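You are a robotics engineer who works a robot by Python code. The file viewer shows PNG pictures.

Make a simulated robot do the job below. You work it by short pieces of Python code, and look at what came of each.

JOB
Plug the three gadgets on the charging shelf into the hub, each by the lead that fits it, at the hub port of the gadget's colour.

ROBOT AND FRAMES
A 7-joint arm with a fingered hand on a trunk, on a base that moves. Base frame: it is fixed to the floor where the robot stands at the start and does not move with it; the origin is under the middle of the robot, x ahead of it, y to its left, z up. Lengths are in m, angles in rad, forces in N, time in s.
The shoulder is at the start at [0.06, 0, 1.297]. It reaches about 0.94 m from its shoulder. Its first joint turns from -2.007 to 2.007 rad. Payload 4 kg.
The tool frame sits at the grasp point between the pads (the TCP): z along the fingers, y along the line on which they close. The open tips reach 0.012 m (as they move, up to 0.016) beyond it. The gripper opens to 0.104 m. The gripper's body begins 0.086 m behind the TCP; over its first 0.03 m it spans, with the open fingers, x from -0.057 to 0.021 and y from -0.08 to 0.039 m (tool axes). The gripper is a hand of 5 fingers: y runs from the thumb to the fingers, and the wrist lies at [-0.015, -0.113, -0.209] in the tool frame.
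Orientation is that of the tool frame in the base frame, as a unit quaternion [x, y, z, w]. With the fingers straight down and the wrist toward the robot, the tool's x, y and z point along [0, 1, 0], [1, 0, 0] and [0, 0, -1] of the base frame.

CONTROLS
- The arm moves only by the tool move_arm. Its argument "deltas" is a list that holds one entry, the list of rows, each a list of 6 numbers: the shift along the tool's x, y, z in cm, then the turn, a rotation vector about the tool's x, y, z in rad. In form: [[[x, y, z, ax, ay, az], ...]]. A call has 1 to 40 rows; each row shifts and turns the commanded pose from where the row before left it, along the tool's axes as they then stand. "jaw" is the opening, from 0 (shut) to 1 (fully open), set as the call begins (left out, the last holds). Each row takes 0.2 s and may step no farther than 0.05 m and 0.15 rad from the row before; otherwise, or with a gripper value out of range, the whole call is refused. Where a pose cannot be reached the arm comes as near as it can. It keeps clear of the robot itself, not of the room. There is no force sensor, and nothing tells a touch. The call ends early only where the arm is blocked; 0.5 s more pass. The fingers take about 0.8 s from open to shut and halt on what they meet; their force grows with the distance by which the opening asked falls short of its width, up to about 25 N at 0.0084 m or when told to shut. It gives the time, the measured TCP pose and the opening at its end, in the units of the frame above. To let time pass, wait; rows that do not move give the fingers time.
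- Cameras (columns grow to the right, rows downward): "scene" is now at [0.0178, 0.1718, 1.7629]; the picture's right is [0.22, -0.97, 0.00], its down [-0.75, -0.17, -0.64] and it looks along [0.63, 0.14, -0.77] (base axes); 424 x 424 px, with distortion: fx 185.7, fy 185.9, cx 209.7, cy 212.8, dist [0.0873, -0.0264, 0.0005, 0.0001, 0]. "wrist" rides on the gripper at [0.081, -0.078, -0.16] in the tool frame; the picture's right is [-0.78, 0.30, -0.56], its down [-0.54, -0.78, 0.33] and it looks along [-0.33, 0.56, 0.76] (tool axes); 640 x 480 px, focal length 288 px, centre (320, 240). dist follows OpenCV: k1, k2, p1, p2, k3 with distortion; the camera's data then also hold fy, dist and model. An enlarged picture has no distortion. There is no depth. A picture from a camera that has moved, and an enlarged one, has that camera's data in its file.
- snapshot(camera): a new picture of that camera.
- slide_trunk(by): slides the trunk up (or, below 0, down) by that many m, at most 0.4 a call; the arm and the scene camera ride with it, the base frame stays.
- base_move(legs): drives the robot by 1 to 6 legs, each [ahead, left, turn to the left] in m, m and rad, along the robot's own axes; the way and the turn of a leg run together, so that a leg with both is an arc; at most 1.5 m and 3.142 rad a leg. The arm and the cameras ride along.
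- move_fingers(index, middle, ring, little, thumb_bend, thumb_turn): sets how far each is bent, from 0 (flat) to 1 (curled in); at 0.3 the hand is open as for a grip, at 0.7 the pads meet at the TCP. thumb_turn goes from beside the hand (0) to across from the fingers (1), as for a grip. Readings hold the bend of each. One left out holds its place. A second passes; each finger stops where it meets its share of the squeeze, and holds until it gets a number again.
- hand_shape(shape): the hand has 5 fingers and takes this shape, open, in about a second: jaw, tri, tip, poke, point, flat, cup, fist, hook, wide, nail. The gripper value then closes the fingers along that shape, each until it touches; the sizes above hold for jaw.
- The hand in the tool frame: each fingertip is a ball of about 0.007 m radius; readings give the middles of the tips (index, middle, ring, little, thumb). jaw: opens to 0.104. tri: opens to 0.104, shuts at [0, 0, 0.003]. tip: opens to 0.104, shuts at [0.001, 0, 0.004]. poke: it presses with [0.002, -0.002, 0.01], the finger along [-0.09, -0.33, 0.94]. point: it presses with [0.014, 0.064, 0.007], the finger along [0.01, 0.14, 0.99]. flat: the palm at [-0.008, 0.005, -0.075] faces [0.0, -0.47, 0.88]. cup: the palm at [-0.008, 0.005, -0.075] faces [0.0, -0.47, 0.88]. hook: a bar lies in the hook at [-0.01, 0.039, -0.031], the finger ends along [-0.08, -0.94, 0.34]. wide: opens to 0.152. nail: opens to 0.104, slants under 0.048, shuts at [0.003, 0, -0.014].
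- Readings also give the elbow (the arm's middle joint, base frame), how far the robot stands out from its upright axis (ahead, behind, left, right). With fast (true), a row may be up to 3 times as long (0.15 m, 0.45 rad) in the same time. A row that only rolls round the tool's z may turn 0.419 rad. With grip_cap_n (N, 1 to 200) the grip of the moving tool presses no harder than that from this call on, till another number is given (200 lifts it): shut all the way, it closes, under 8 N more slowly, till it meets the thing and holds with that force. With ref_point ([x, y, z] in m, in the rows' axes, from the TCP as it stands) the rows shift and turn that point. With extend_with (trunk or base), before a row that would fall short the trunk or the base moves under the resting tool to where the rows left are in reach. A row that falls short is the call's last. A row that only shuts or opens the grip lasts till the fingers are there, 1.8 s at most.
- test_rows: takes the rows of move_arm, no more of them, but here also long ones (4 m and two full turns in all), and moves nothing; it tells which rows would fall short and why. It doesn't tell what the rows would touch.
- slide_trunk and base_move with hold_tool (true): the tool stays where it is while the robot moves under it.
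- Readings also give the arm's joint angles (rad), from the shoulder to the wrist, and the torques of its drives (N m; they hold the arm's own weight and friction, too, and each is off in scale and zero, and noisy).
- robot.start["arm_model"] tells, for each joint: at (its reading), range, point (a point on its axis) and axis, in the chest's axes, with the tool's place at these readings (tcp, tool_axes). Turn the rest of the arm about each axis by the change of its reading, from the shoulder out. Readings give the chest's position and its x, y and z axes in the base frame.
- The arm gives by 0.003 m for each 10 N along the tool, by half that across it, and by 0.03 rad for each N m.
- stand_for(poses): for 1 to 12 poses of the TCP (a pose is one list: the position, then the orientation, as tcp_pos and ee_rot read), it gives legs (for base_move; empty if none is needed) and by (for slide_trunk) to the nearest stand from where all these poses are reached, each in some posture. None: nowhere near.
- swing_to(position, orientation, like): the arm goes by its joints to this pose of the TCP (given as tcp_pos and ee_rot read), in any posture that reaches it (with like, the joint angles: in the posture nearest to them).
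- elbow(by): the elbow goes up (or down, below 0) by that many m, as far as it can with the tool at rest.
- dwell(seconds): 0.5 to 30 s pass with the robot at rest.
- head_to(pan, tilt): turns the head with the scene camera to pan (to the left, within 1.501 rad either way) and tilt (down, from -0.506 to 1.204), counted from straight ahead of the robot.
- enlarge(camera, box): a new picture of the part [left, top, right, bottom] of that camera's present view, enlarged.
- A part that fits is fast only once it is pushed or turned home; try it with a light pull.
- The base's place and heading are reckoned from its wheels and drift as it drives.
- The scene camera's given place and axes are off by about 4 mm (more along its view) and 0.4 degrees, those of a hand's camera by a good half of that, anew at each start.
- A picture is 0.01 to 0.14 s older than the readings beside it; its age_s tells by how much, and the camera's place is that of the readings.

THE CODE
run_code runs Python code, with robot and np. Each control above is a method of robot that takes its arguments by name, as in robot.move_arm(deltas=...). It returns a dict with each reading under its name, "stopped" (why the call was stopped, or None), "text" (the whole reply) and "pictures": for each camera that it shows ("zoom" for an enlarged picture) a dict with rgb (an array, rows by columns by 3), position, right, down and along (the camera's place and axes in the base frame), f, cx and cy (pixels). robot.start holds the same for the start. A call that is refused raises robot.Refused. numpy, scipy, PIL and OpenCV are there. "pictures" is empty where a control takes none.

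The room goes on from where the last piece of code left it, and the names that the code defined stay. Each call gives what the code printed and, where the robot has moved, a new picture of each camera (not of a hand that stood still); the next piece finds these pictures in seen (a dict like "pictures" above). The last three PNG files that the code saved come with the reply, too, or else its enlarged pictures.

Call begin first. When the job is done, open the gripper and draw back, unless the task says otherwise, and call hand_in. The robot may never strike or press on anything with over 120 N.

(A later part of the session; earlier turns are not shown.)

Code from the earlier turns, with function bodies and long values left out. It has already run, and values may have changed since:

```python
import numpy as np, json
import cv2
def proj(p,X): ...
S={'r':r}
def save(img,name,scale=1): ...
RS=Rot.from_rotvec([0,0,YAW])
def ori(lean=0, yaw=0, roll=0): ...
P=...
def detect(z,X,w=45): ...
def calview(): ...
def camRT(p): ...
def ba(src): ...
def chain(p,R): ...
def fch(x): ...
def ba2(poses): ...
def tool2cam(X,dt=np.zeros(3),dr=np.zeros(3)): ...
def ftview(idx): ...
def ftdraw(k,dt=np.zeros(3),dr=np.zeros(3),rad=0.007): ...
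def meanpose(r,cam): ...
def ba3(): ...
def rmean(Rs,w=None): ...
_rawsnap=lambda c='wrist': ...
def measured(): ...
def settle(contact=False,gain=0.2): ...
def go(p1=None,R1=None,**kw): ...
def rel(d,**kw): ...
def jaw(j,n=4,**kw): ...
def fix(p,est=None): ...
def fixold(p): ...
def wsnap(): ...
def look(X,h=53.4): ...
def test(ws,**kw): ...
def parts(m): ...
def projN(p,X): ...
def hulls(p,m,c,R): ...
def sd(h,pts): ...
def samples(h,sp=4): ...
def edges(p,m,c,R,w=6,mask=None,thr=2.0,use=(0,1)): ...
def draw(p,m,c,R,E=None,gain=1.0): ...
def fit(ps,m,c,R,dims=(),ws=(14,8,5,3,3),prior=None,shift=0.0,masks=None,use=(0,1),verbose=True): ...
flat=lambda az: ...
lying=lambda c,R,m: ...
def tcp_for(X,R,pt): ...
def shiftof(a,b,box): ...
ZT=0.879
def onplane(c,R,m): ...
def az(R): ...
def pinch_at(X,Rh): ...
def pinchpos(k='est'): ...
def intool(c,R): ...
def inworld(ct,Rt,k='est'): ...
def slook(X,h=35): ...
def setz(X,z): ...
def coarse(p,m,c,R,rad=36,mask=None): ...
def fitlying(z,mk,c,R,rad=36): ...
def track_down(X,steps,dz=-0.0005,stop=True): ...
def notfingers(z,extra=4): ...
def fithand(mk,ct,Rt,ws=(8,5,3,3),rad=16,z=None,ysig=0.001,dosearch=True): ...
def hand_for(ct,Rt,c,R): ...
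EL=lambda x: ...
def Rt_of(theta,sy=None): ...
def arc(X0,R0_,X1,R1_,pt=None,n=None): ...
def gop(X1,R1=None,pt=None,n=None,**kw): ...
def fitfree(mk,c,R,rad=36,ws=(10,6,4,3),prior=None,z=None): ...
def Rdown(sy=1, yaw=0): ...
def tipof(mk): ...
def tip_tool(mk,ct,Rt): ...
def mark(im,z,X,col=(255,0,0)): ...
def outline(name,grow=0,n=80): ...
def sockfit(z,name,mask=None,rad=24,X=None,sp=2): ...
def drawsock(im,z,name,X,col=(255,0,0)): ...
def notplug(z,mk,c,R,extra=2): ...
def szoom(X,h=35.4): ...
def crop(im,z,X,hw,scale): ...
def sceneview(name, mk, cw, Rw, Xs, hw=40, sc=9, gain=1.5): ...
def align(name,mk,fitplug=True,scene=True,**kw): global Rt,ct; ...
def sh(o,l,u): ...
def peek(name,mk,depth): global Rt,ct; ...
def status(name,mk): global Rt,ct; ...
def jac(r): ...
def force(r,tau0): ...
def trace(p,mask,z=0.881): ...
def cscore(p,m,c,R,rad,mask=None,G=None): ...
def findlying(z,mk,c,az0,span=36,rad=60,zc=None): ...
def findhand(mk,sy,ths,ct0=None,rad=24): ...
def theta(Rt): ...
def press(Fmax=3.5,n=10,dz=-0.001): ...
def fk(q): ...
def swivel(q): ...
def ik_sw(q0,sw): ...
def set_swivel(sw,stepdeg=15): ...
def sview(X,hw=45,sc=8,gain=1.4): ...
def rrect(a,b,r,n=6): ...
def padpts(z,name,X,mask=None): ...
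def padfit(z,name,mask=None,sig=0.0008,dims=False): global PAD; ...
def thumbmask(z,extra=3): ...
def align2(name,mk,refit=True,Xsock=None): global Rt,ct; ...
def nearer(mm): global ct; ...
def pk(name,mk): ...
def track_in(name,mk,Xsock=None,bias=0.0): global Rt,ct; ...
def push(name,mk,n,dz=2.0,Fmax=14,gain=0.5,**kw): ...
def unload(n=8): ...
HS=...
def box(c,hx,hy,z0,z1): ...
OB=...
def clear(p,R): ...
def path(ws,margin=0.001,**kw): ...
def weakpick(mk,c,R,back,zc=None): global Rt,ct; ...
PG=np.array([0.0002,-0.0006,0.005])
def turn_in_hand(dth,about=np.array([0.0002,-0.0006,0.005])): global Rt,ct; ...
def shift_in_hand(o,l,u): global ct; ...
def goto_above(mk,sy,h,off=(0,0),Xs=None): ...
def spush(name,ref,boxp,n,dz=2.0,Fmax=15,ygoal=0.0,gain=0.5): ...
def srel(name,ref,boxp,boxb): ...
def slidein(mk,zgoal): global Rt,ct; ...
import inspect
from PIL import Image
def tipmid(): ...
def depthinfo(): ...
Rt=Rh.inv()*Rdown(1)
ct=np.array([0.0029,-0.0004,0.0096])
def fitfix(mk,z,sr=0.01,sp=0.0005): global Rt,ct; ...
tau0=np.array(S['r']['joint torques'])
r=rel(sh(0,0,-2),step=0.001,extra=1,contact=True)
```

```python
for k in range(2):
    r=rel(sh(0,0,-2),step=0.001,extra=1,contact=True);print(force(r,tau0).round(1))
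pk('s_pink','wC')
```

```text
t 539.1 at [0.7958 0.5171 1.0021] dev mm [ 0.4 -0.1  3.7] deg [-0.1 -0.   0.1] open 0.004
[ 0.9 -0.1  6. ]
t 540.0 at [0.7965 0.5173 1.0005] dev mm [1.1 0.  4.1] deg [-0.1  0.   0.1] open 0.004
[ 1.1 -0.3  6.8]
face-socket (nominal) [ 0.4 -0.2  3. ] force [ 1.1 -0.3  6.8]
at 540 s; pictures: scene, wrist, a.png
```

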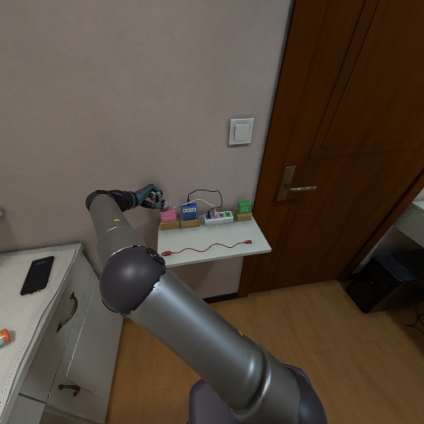

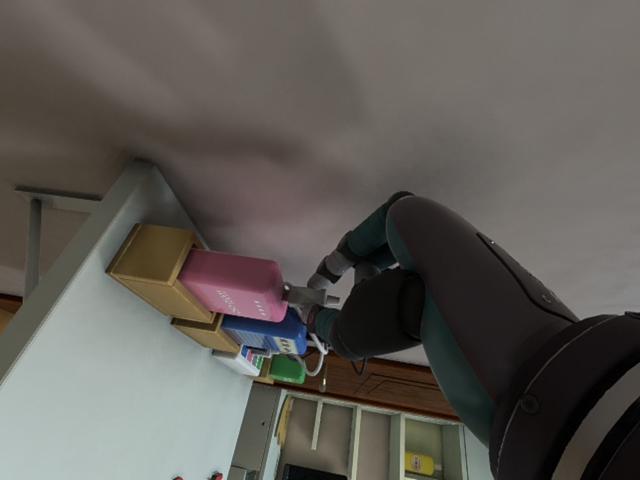

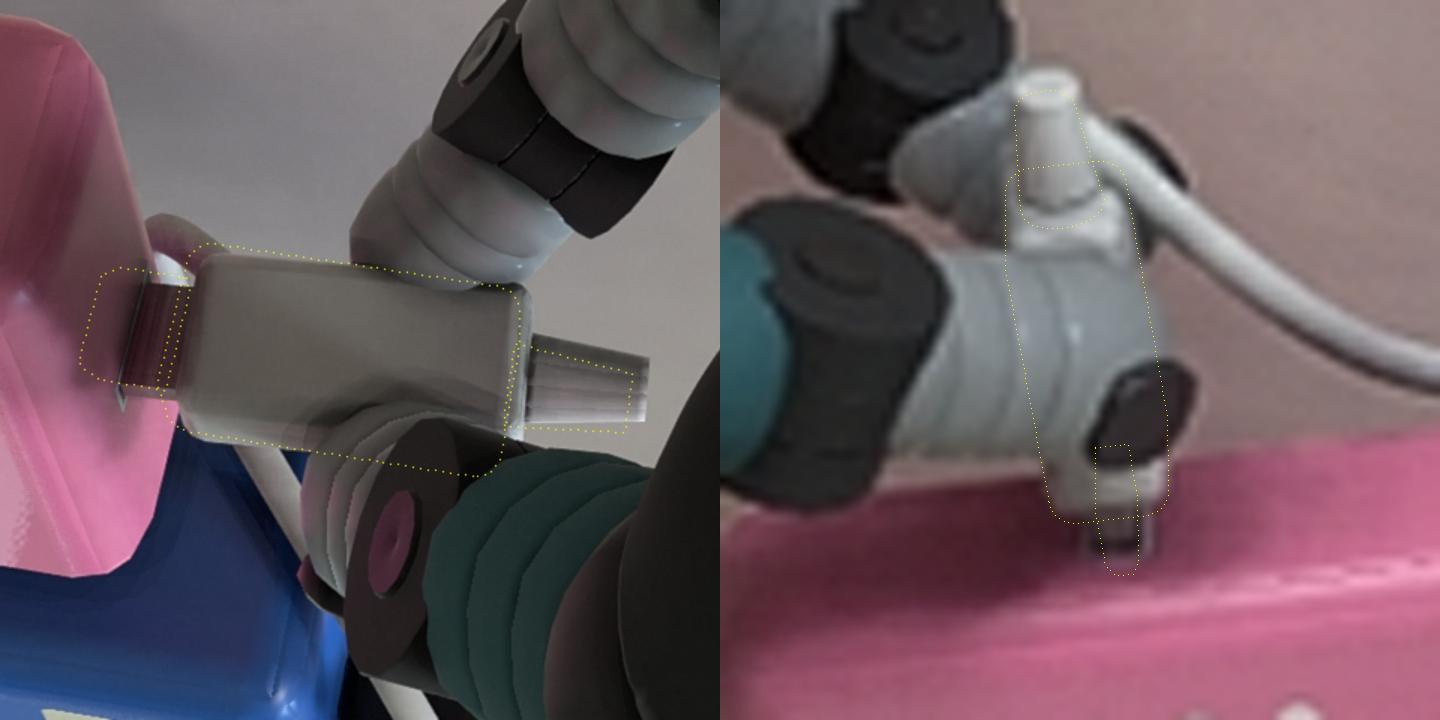

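```python
for k in range(3):
    r=rel(sh(-0.5,0,-2),step=0.001,extra=1,contact=True);print(force(r,tau0).round(1))
pk('s_pink','wC')
```

```text
t 540.9 at [0.7959 0.5166 0.9994] dev mm [ 0.9 -0.6  5. ] deg [-0.1 -0.1  0.1] open 0.004
[0.5 0.3 9.8]
t 541.8 at [0.7953 0.5168 0.9988] dev mm [ 0.9 -0.4  6.3] deg [-0.1 -0.1  0.1] open 0.0039
[ 1.7 -0.5 11.1]
t 542.7 at [0.7941 0.5172 0.9958] dev mm [0.1 0.  5.4] deg [-0.1 -0.1  0.1] open 0.0038
[ 2.7 -0.9  9.4]
face-socket (nominal) [-2.  -0.2 -1.6] force [ 2.7 -0.9  9.4]
at 543 s; pictures: scene, wrist, a.png
```

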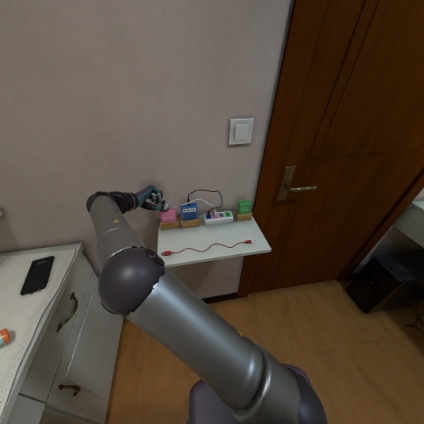

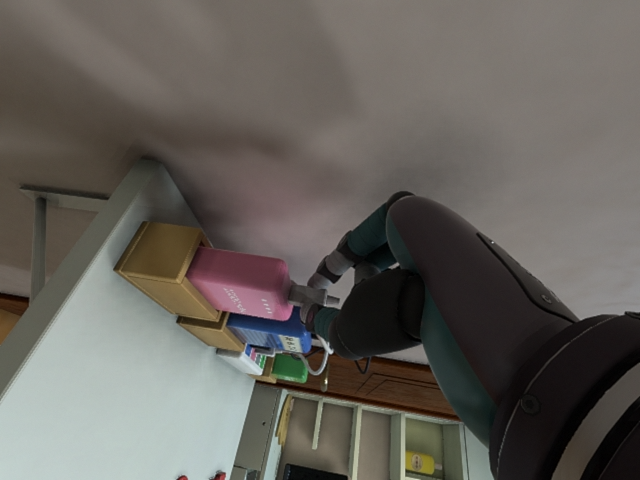

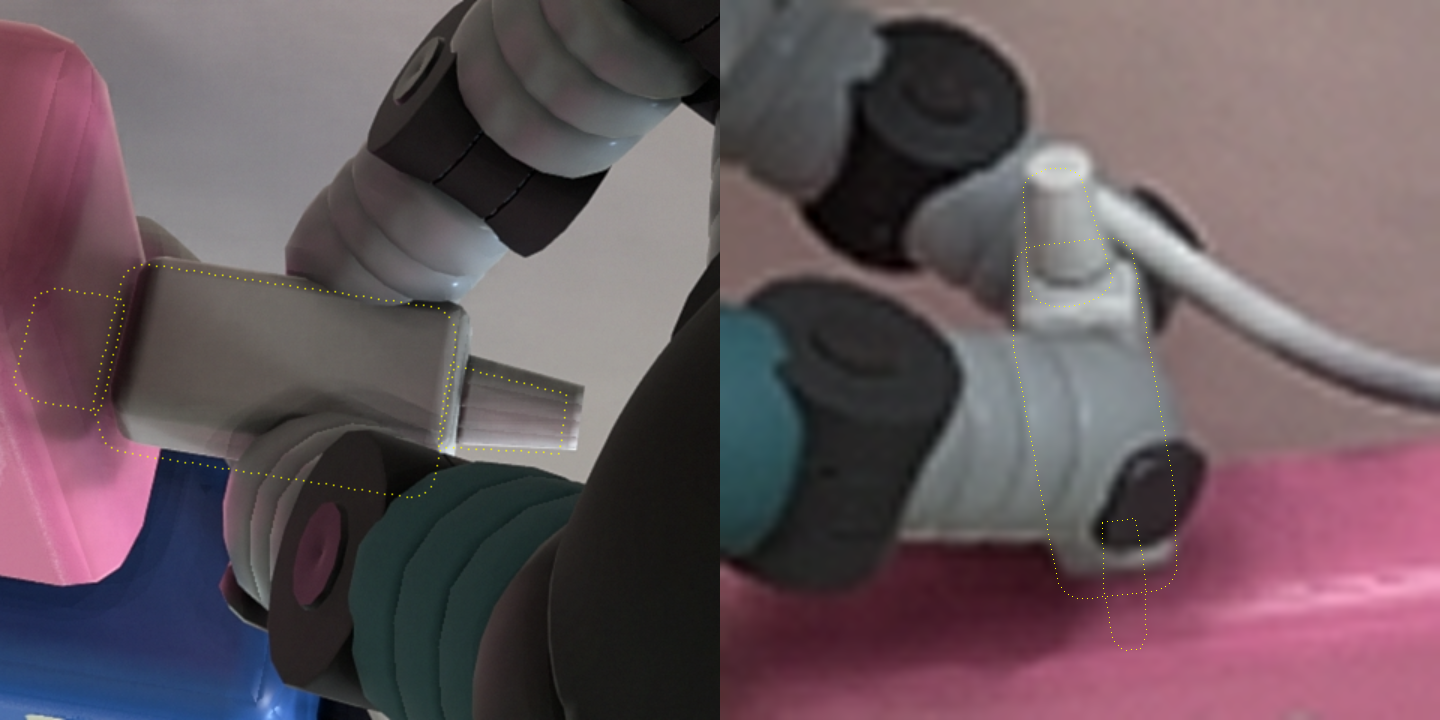

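```python
for k in range(3):
    r=rel(sh(0.4,0,-1.3),step=0.001,extra=1,contact=True);F=force(r,tau0);print(F.round(1))
    if F[2]>14.5:break
def wz(name,dz=0.012,gain=1.6):
    z=look(P[name]+[0,0,dz]);return np.clip(z['rgb']*gain,0,255).astype(np.uint8)
i0=wz('s_pink');unload();i1=wz('s_pink')
r=rel(sh(0,0,1.2),step=0.001,extra=1,contact=True);print(force(r,tau0).round(1));i2=wz('s_pink')
save(np.hstack([i0[:,100:500],i1[:,100:500],i2[:,100:500]]),'a.png',1.3)
```

```text
t 543.4 at [0.7942 0.5173 0.9956] dev mm [-0.1  0.2  6.4] deg [-0.1 -0.2  0.1] open 0.0038
[ 1.5  0.1 12.2]
t 544.2 at [0.7947 0.5171 0.9958] dev mm [-0.1 -0.1  8. ] deg [-0.2 -0.3  0.1] open 0.0038
[ 2.  -0.4 13.9]
t 544.9 at [0.7947 0.5172 0.9942] dev mm [-0.4  0.   7.6] deg [-0.3 -0.4  0.1] open 0.0038
[ 0.3  0.3 15.1]
t 546.0 at [0.7945 0.5173 0.9946] dev mm [-0.7  0.1  5.1] deg [-0.1 -0.1 -0. ] open 0.0039
t 547.1 at [0.7953 0.5158 0.9952] dev mm [ 0.1 -1.4  2.7] deg [-0.1 -0.   0.1] open 0.0039
unloaded [ 0.4 -0.5  0.9] [-0.8 -0.6  0.2]
t 549.6 at [0.7943 0.5159 0.9979] dev mm [-0.9 -1.3  0.5] deg [-0.1  0.2  0.1] open 0.0039
[-0.  -0.1 -1.2]
at 550 s; pictures: scene, wrist, a.png
```

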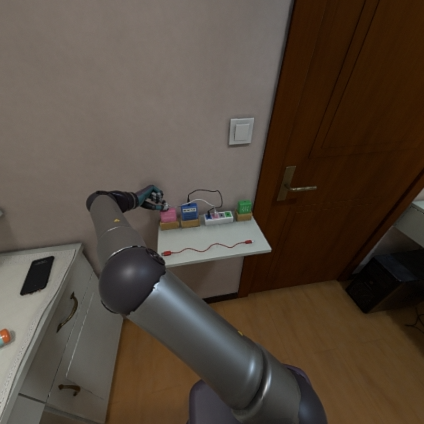

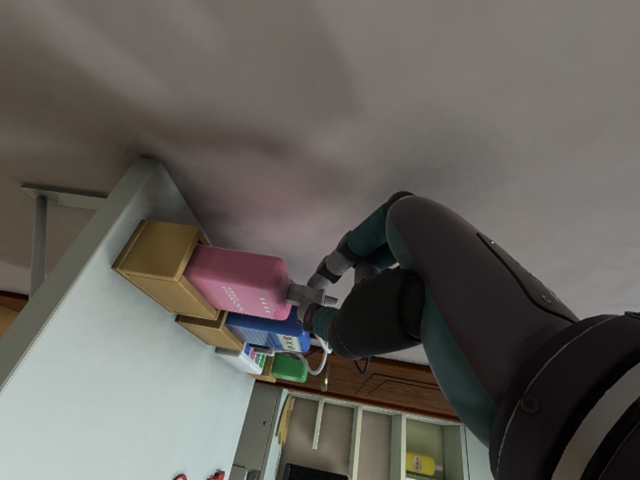

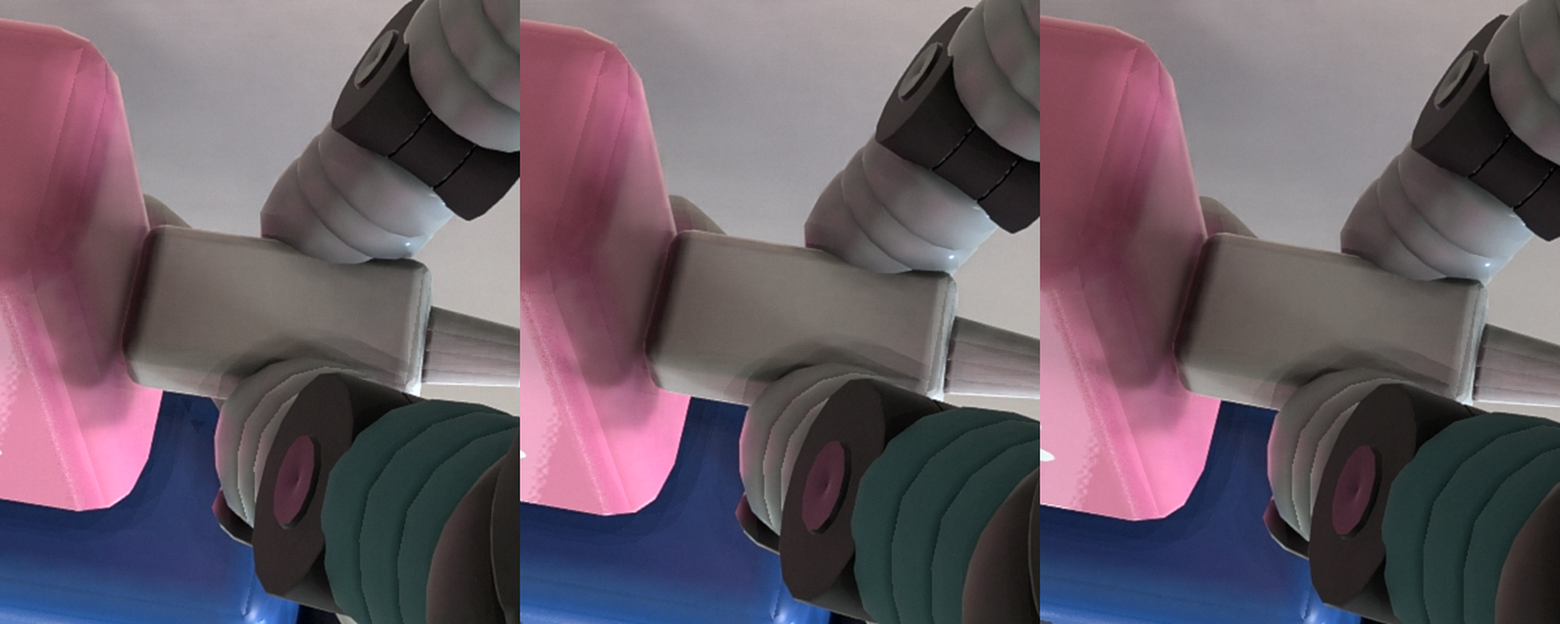

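```python
r=rel(sh(0,0.5,-2.0),step=0.001,extra=1,contact=True);print(force(r,tau0).round(1))
r=jaw(0.24,6)
zt=S['cmd'][1].apply([0,0,1])
r=rel(-zt*0.035,step=0.006,extra=1)
OB['wC']=(RS.inv().apply(P['s_pink']+[0,0,0.0175]),np.array([0.0065,0.0045,0.0175]))
save(wz('s_pink'),'a.png',1.5)
zz=slook(P['h_blue']+[0,0.03,0.04],55);save(np.clip(zz['rgb']*1.3,0,255).astype(np.uint8),'b.png',2.5)
```

```text
t 550.5 at [0.7944 0.516  0.9977] dev mm [-0.7 -1.7  2.2] deg [-0.1  0.2  0.1] open 0.0039
[-0.1 -0.2  2.1]
t 554.4 at [0.7911 0.5443 1.0164] dev mm [-0.7 -1.8  0.7] deg [-0.   0.2  0.1] open 0.0263
at 554 s; pictures: scene, wrist, a.png, b.png
```

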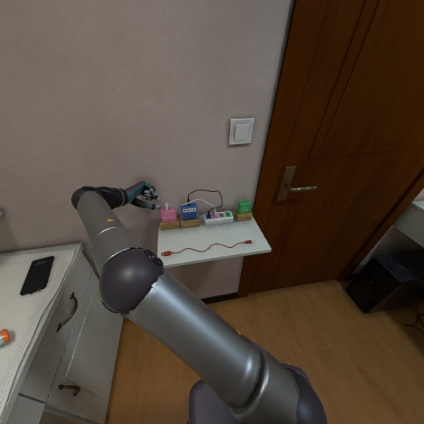

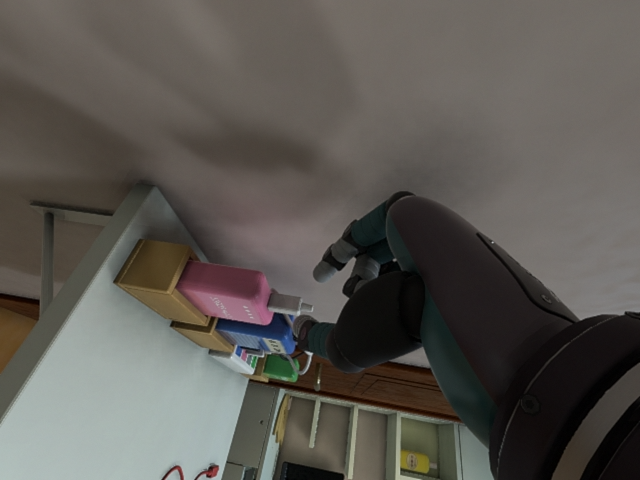

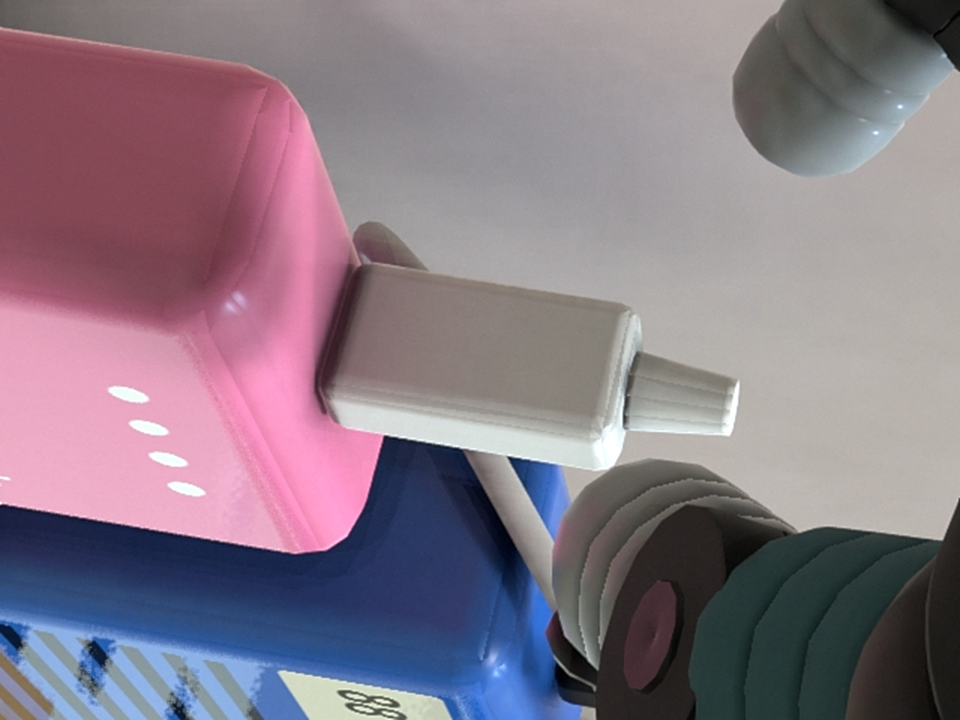

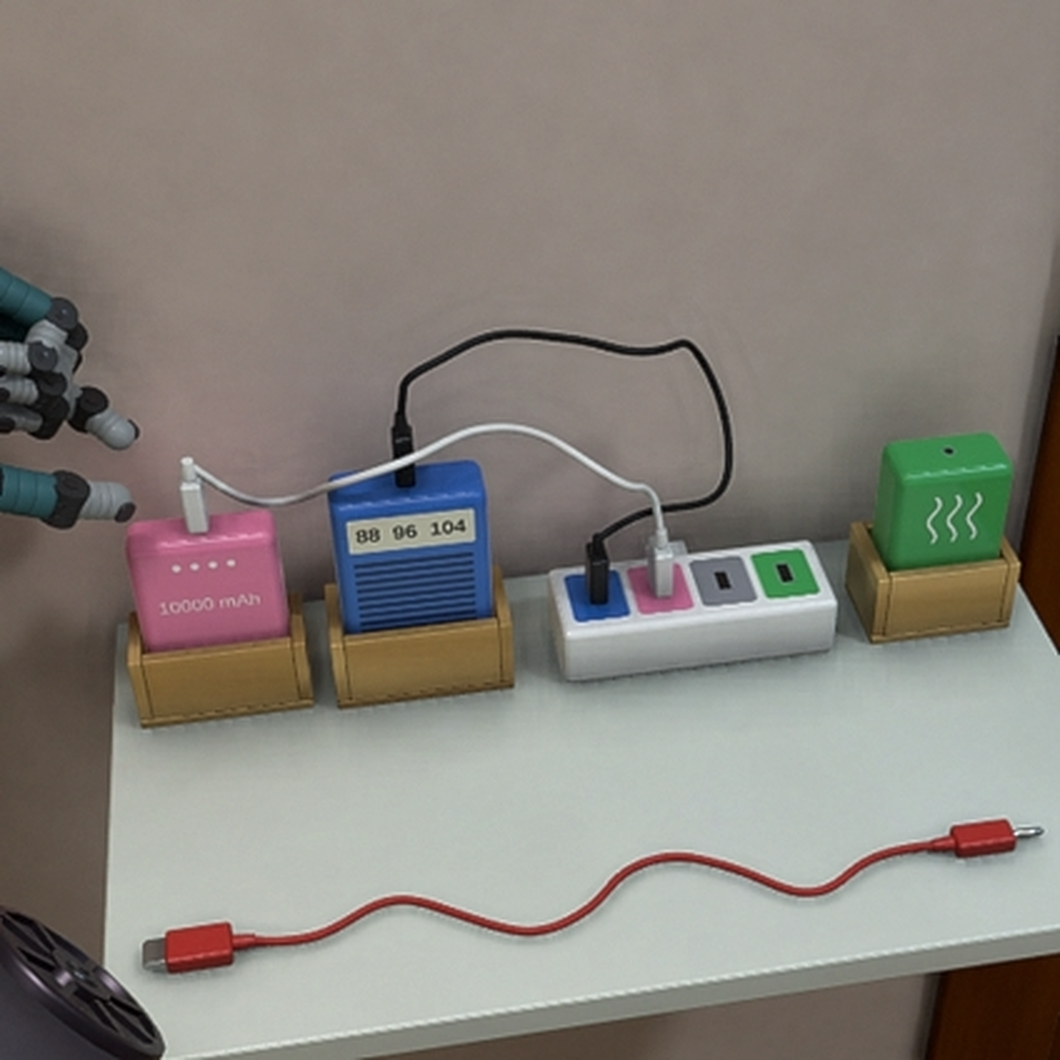

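```python
zhead=slook(P['h_blue']+[0,0.0,0.06],40)
views=[]
r=gop(np.array([0.72,0.55,1.02]),ori(-45,0),pt=PG,n=8,extra=1);views.append(wsnap())
r=gop(np.array([0.69,0.47,0.97]),ori(-20,0),pt=PG,n=8,extra=1);views.append(wsnap())
r=gop(np.array([0.66,0.42,0.96]),ori(10,0),pt=PG,n=8,extra=1);views.append(wsnap())
save(np.vstack([np.hstack([views[0]['rgb'],views[1]['rgb']]),np.hstack([views[2]['rgb'],cv2.resize(zhead['rgb'],(640,480))])]),'a.png',1.2)
```

```text
t 556.4 at [0.7195 0.5533 1.0228] dev mm [-0.9 -0.2 -0.9] deg [-0.1 -0.2 -0.1] open 0.0263
t 558.7 at [0.69   0.4688 0.9749] dev mm [-0.5 -2.7  0.1] deg [ 0.1 -0.2 -0.1] open 0.0263
t 560.9 at [0.66   0.4187 0.9659] dev mm [-0.6 -0.2  1. ] deg [-0.1 -0.1 -0. ] open 0.0263
at 561 s; pictures: scene, wrist, a.png
```

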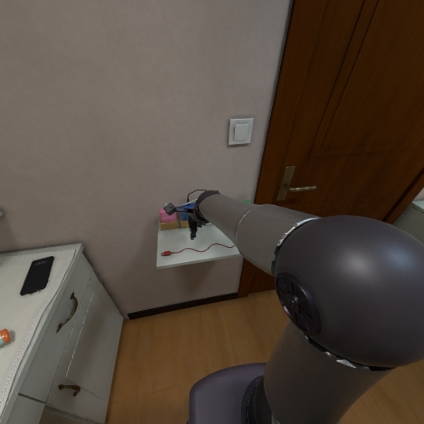

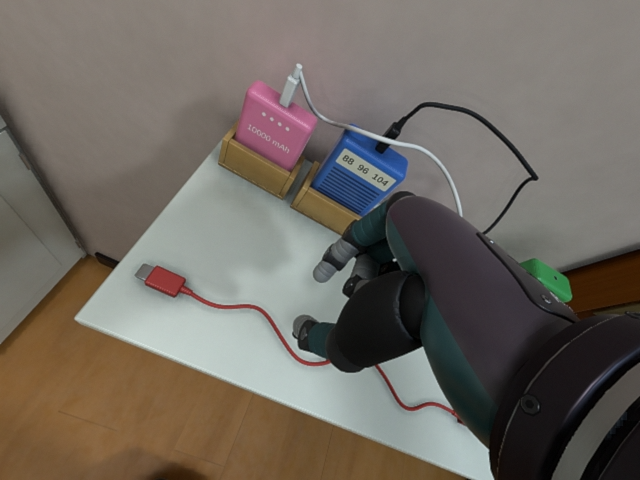

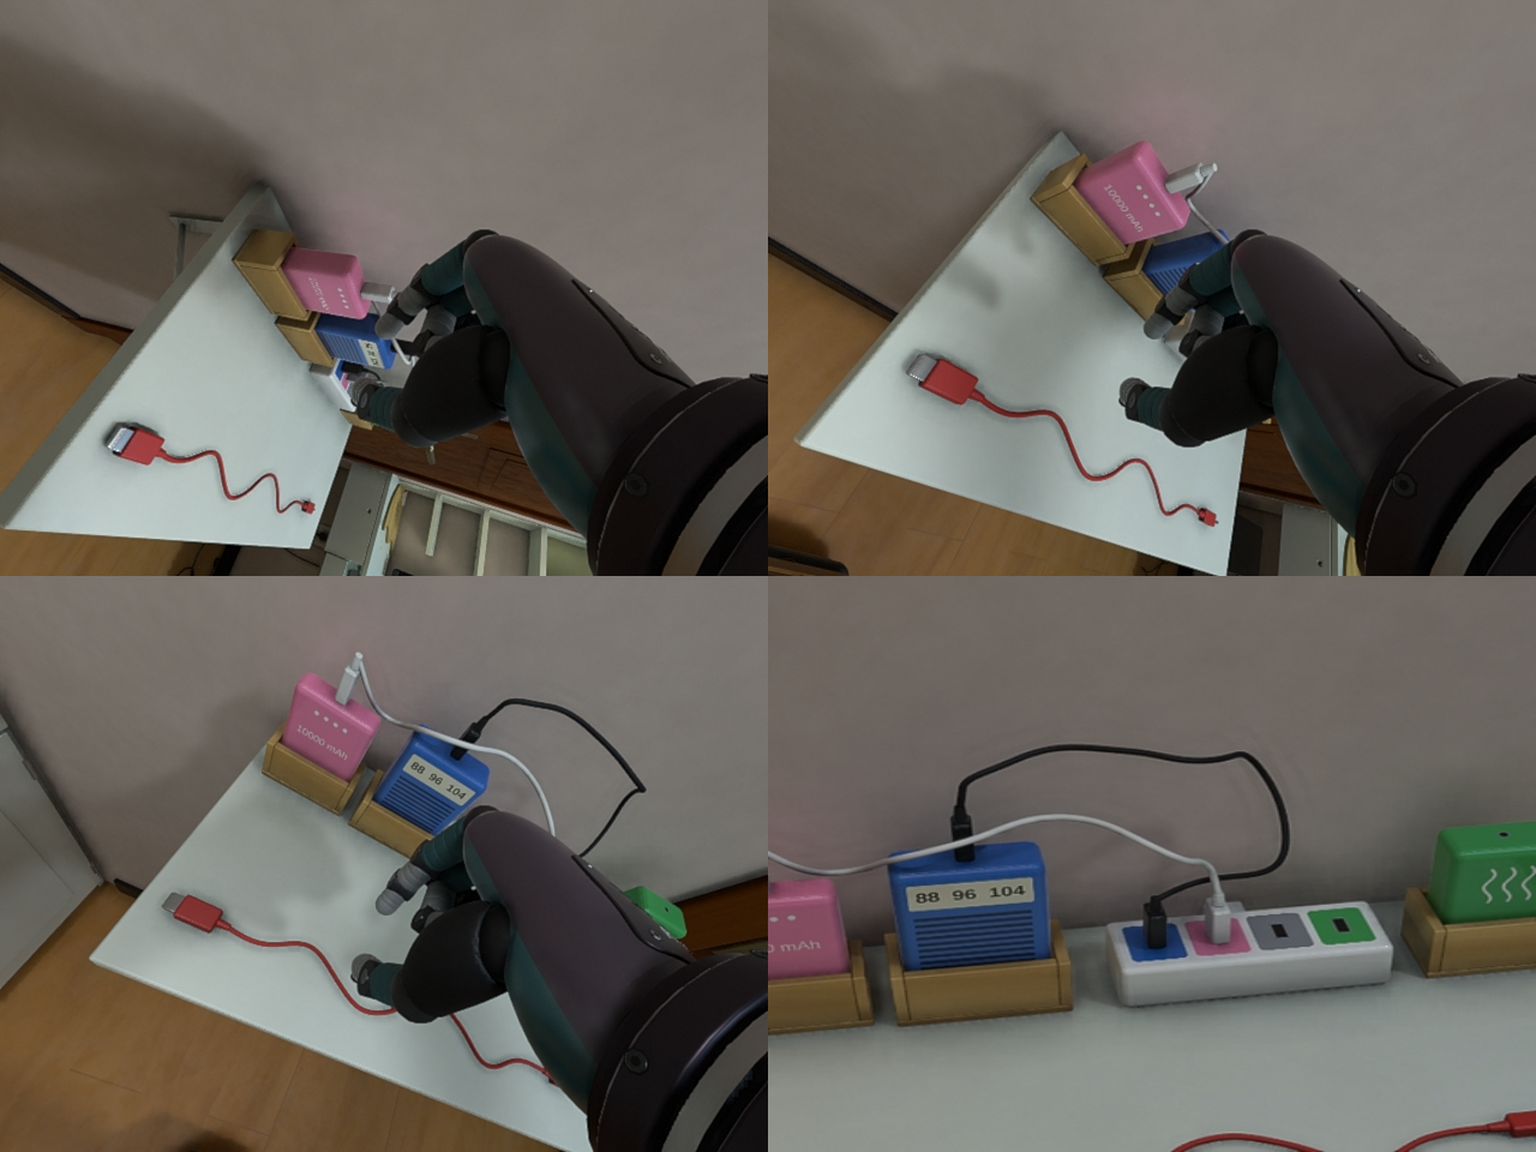

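```python
r=gop(np.array([0.70,0.36,0.93]),ori(35,0),pt=PG,n=8,extra=1);views.append(wsnap())
r=gop(np.array([0.70,0.22,0.93]),ori(30,0),pt=PG,n=8,extra=1);views.append(wsnap())
save(np.hstack([views[3]['rgb'],views[4]['rgb']]),'a.png',1.5)
Image.fromarray(zhead['rgb']).resize((zhead['rgb'].shape[1]*2,zhead['rgb'].shape[0]*2),Image.BICUBIC).save('b.png');print(zhead['rgb'].shape)
```

```text
t 563.2 at [0.7012 0.3558 0.9332] dev mm [ 0.4 -1.2 -0.8] deg [ 0.1 -0.  -0. ] open 0.0263
t 565.9 at [0.7003 0.2164 0.9336] dev mm [-0.4 -1.  -0.6] deg [ 0.2  0.1 -0.2] open 0.0263
(424, 424, 3)
at 566 s; pictures: scene, wrist, a.png, b.png
```

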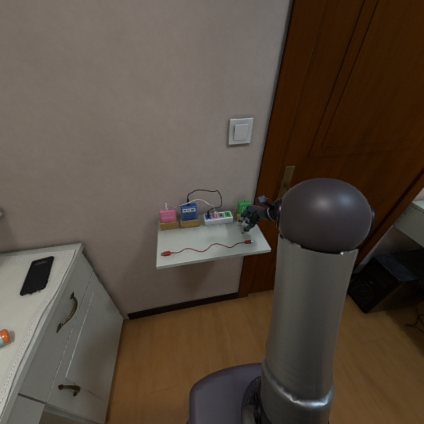

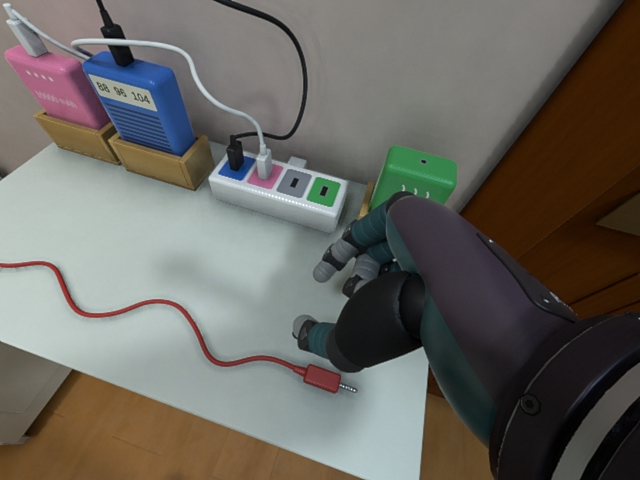

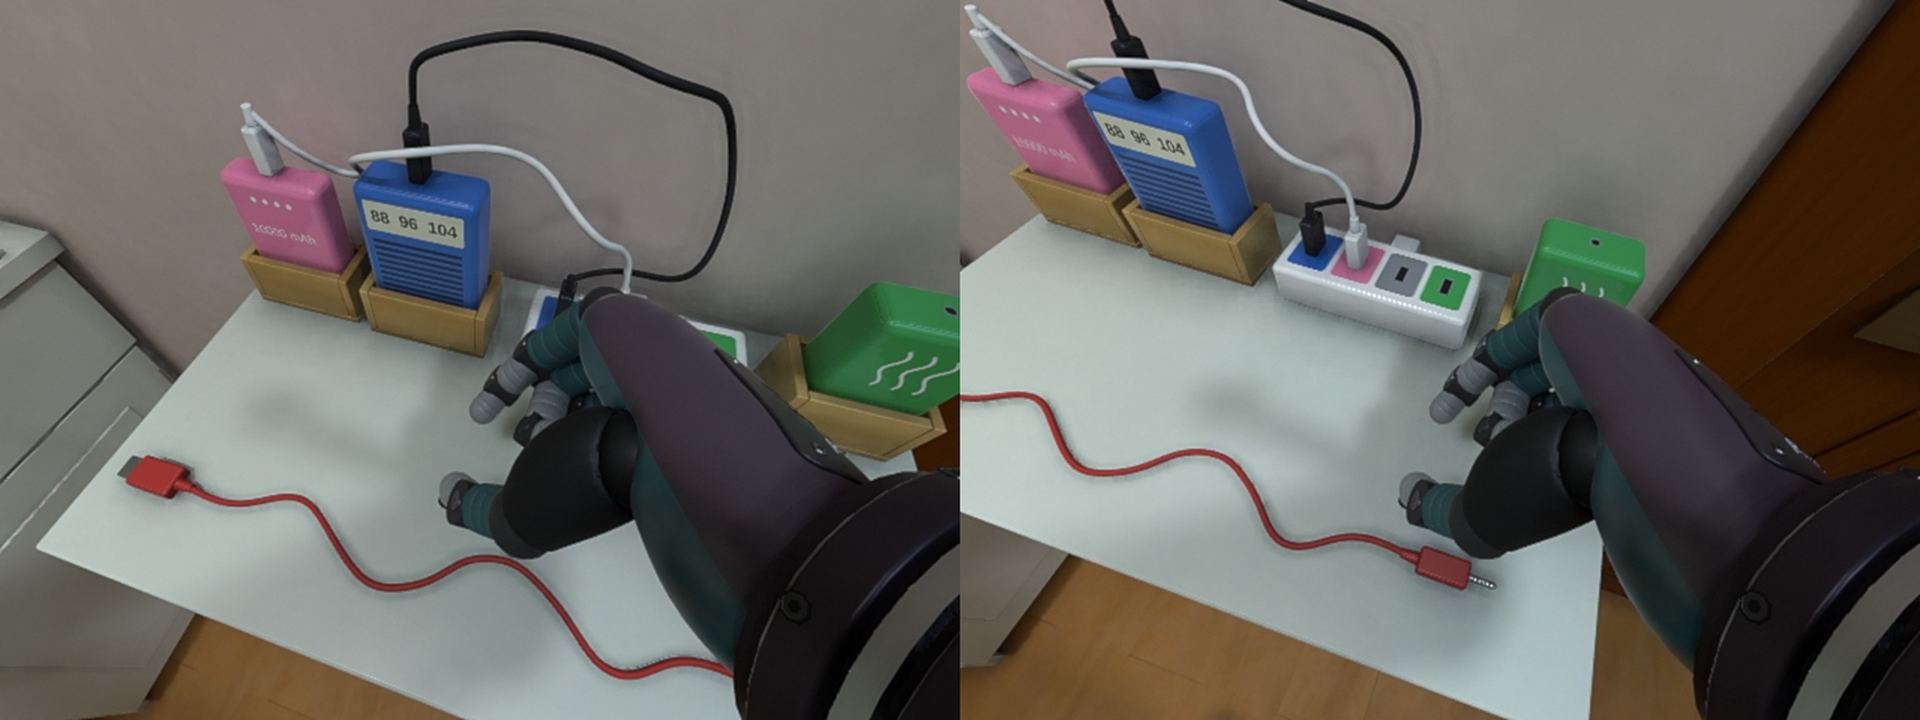

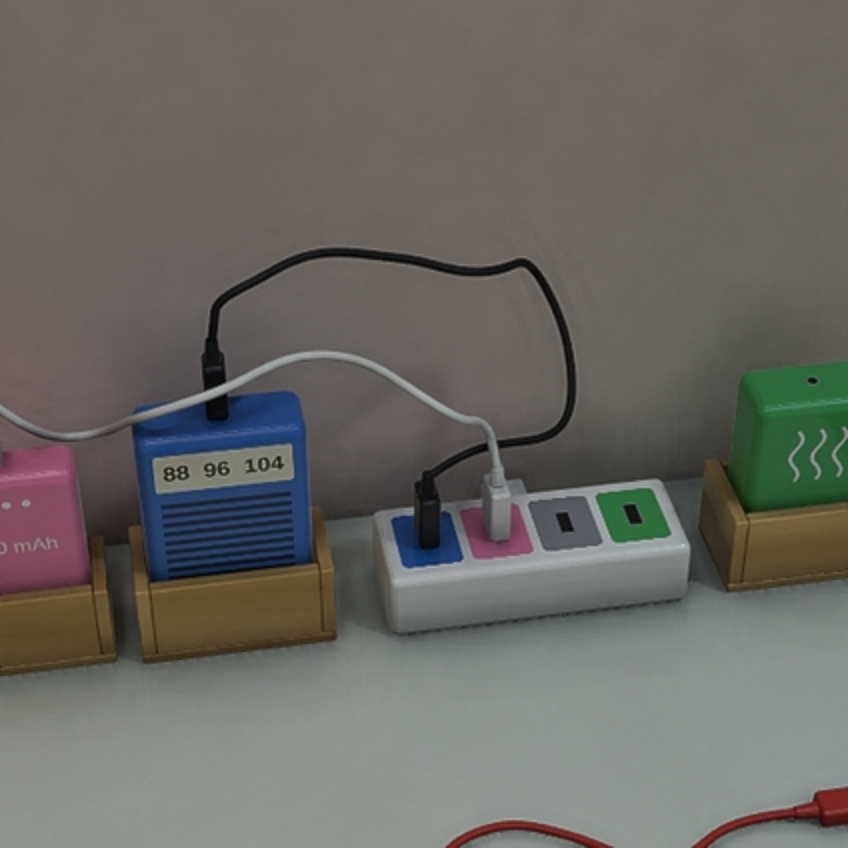

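```python
def ray(p,u,v):
    d=p['along']+p['right']*(u-p['cx'])/p['f']+p['down']*(v-p['cy'])/p['f'];return d/np.linalg.norm(d)
def pdist(q,poly):
    poly=np.array(poly,float);a,b=poly[:-1],poly[1:];t=np.clip(((q-a)*(b-a)).sum(1)/((b-a)**2).sum(1),0,1);return np.linalg.norm(a+(b-a)*t[:,None]-q,axis=1).min()
hb=[(222,298),(270,270),(330,252),(400,257),(470,270),(520,263),(548,290),(568,350),(570,405),(545,436),(500,444),(460,457),(430,473)]
hw=[(497,465),(490,432),(465,417),(420,393),(380,368),(325,355),(270,368),(220,392),(170,407)]
pb={3:np.array([(414,110),(414,65),(450,47),(520,35),(580,45),(650,73),(715,95),(730,120),(732,190),(720,245),(695,274),(640,274),(575,277)])/1.5,
    4:(np.array([(1280,0),(1340,15),(1390,42),(1413,90),(1416,150),(1400,200),(1370,205),(1310,203)])-[960,0])/1.5,
    2:np.array([(400,122),(425,104),(460,109),(495,130),(520,160),(535,178),(520,188),(505,210),(485,232)])}
pw={3:np.array([(627,290),(628,255),(600,238),(570,205),(545,170),(500,150),(430,151),(360,160)])/1.5,
    4:(np.array([(1354,215),(1348,188),(1320,171),(1280,155),(1255,120),(1243,85),(1210,69),(1150,63),(1080,63)])-[960,0])/1.5,
    2:np.array([(461,215),(450,182),(435,158),(415,146),(385,141),(350,127)])}
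def tri(hs,ps):
    out=[]
    for u,v in hs:
        d=ray(zhead,u/2,v/2);best=None
        for x in np.arange(0.74,0.87,0.001):
            X=zhead['position']+d*(x-zhead['position'][0])/d[0]
            e=sum(min(pdist(np.array(proj(views[k],X)),ps[k]),15) for k in ps)
            if best is None or e<best[0]: best=(e,X)
        out.append(best[1]);print(best[1].round(3),round(best[0],1))
    return np.array(out)
CB=tri(hb,pb);print();CW=tri(hw,pw)
print(HS)
```

```text
[0.801 0.418 1.042] 16.1
[0.808 0.399 1.048] 16.0
[0.813 0.376 1.051] 16.6
[0.804 0.35  1.053] 16.3
[0.797 0.324 1.05 ] 3.0
[0.822 0.301 1.035] 3.6
[0.837 0.287 1.012] 4.8
[0.823 0.28  0.991] 3.5
[0.809 0.281 0.974] 4.8
[0.785 0.295 0.977] 21.4
[0.807 0.31  0.958] 16.6
[0.806 0.326 0.953] 15.0
[0.806 0.339 0.946] 20.0

[0.807 0.311 0.947] 19.0
[0.81  0.313 0.962] 13.3
[0.794 0.326 0.983] 5.1
[0.788 0.345 1.   ] 1.6
[0.801 0.359 1.004] 1.3
[0.805 0.38  1.01 ] 2.0
[0.797 0.402 1.011] 3.1
[0.782 0.422 1.012] 3.4
[0.784 0.441 1.005] 4.2
[([0.088, -0.085, -0.171], 0.024), ([0.06, -0.09, -0.175], 0.012), ([0.03, -0.095, -0.18], 0.012), ([-0.015, -0.113, -0.209], 0.045), ([-0.015, -0.08, -0.165], 0.042), ([-0.015, -0.05, -0.125], 0.036), ([0.005, -0.01, -0.1], 0.019), ([-0.04, -0.01, -0.105], 0.018), ([0.005, 0.03, -0.082], 0.011), ([-0.047, 0.028, -0.085], 0.011), ([0.003, 0.031, -0.035], 0.009), ([-0.012, 0.033, -0.033], 0.009), ([-0.03, 0.028, -0.04], 0.009), ([-0.046, 0.02, -0.047], 0.009), ([-0.011, 0.003, -0.031], 0.008), ([-0.027, 0, -0.037], 0.008), ([-0.04, -0.002, -0.045], 0.008), ([0.005, -0.03, -0.08], 0.016), ([0.001, -0.032, -0.052], 0.011), ([0, -0.025, -0.018], 0.009), ([0.001, 0.024, -0.011], 0.008)]
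at 566 s; pictures: none, as the robot has not moved
```

```python
r=gop(np.array([0.66,0.35,0.96]),ori(10,0),pt=PG,n=8)
r=gop(np.array([0.645,0.505,0.93]),ori(0,0),pt=PG,n=8,extra=1)
set_swivel(-30,10)
c0=np.array([0.645,0.5165,ZT+0.0045])
z=look(c0);c,R,im=findlying(z,'A',c0,93.5,span=12,rad=30)
print(c,az(R));save(im,'a.png',1.5)
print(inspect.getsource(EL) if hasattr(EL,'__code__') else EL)
```

```text
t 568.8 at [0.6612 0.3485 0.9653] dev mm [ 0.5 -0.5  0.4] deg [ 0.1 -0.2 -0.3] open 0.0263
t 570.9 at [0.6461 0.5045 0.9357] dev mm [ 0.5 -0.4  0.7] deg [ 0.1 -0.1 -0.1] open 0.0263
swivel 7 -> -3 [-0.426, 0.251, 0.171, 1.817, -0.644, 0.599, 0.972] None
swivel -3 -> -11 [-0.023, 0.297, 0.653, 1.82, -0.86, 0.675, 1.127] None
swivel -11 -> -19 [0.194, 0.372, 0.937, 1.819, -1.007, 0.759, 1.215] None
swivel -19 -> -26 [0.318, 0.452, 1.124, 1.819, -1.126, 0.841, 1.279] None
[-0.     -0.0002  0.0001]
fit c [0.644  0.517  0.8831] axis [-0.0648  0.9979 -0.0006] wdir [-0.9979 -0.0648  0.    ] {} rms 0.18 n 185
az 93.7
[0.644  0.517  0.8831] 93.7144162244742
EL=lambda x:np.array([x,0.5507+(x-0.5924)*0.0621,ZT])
at 577 s; pictures: scene, wrist, a.png
```

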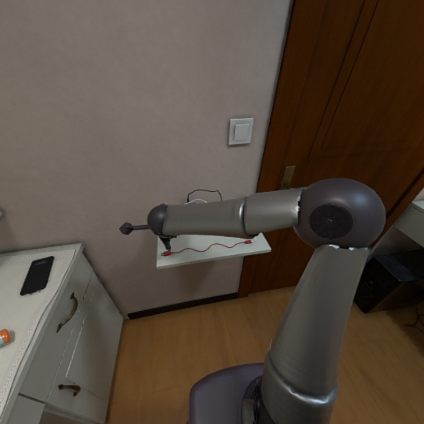

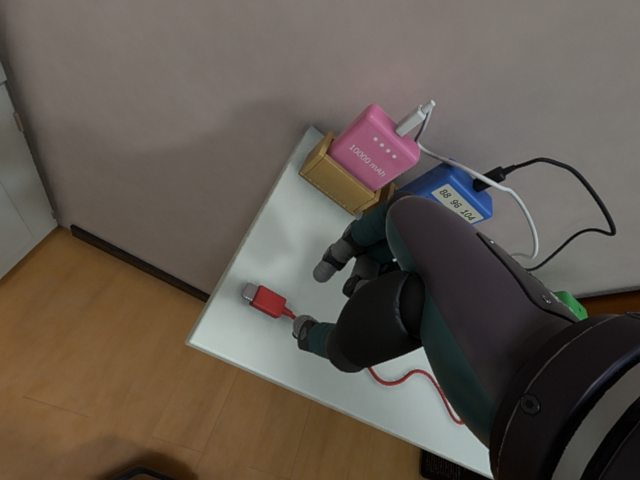

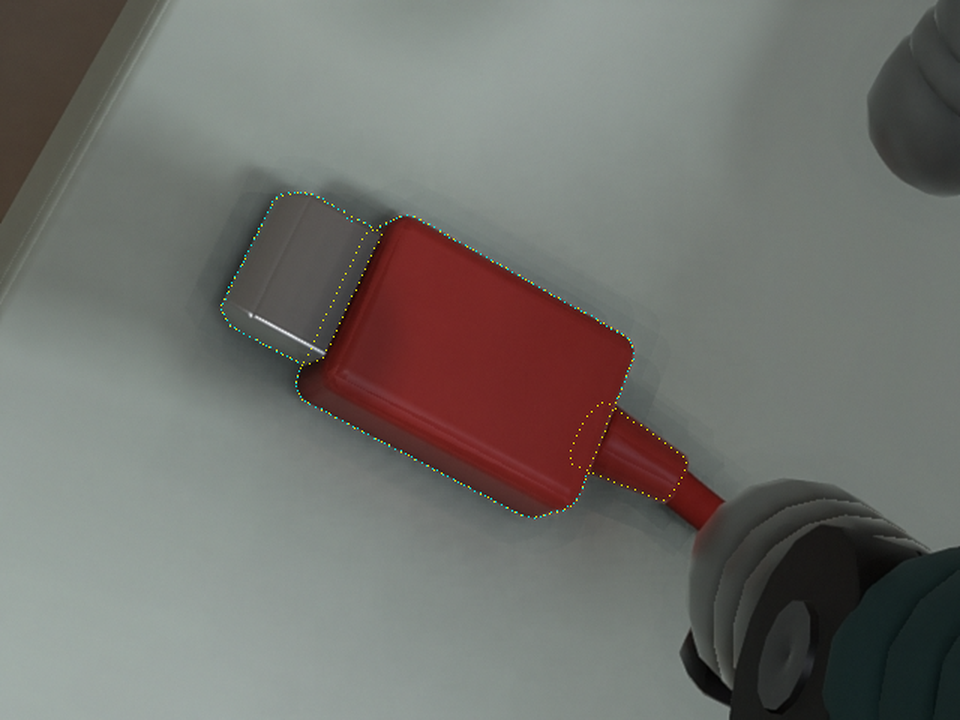

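```python
ims=weakpick('A',c,R,0.0045)
r=jaw(0.0,6,grip_cap_n=4);print(r['fingertips'][0],r['fingertips'][4])
r=rel([0,0,0.03],step=0.006,extra=1,contact=True)
ct,Rt,im=fithand('A',ct,Rt,ws=(10,6,4,3),rad=16);depthinfo()
save(im,'a.png',1.5)
zz=slook(pinchpos()+[0,-0.04,-0.01],30);save(np.clip(zz['rgb']*1.3,0,255).astype(np.uint8),'b.png',2)
```

```text
fit c [0.6435 0.5171 0.8828] axis [-0.0634  0.998  -0.0015] wdir [-0.998  -0.0634  0.0025] {} rms 0.22 n 194
az 93.6
t 580.2 at [0.6442 0.5105 0.8925] dev mm [ 0.4 -1.1  0.4] deg [-0.2  0.3  0.1] open 0.0263
fit c [0.6437 0.5157 0.8831] axis [-0.0652  0.9979 -0.0038] wdir [-0.9979 -0.0652  0.004 ] {} rms 0.25 n 209
az 93.7
[ 0.0052 -0.0001  0.0094]
[-0.0006, 0.0149, 0.0053] [0.0002, -0.0146, 0.0026]
t 583.6 at [0.6438 0.5114 0.9219] dev mm [-0.1 -0.2 -0.2] deg [-0.2  0.3  0.1] open 0.0094
in tool mm [5.1 0.1 9.6] theta 90.2 yskew -1.2 roll 1.0
  pinch in plug (along, across, up) mm [-5.3  1.2  5.8] ball z 39.1 plug z 33.2
at 584 s; pictures: scene, wrist, a.png, b.png
```

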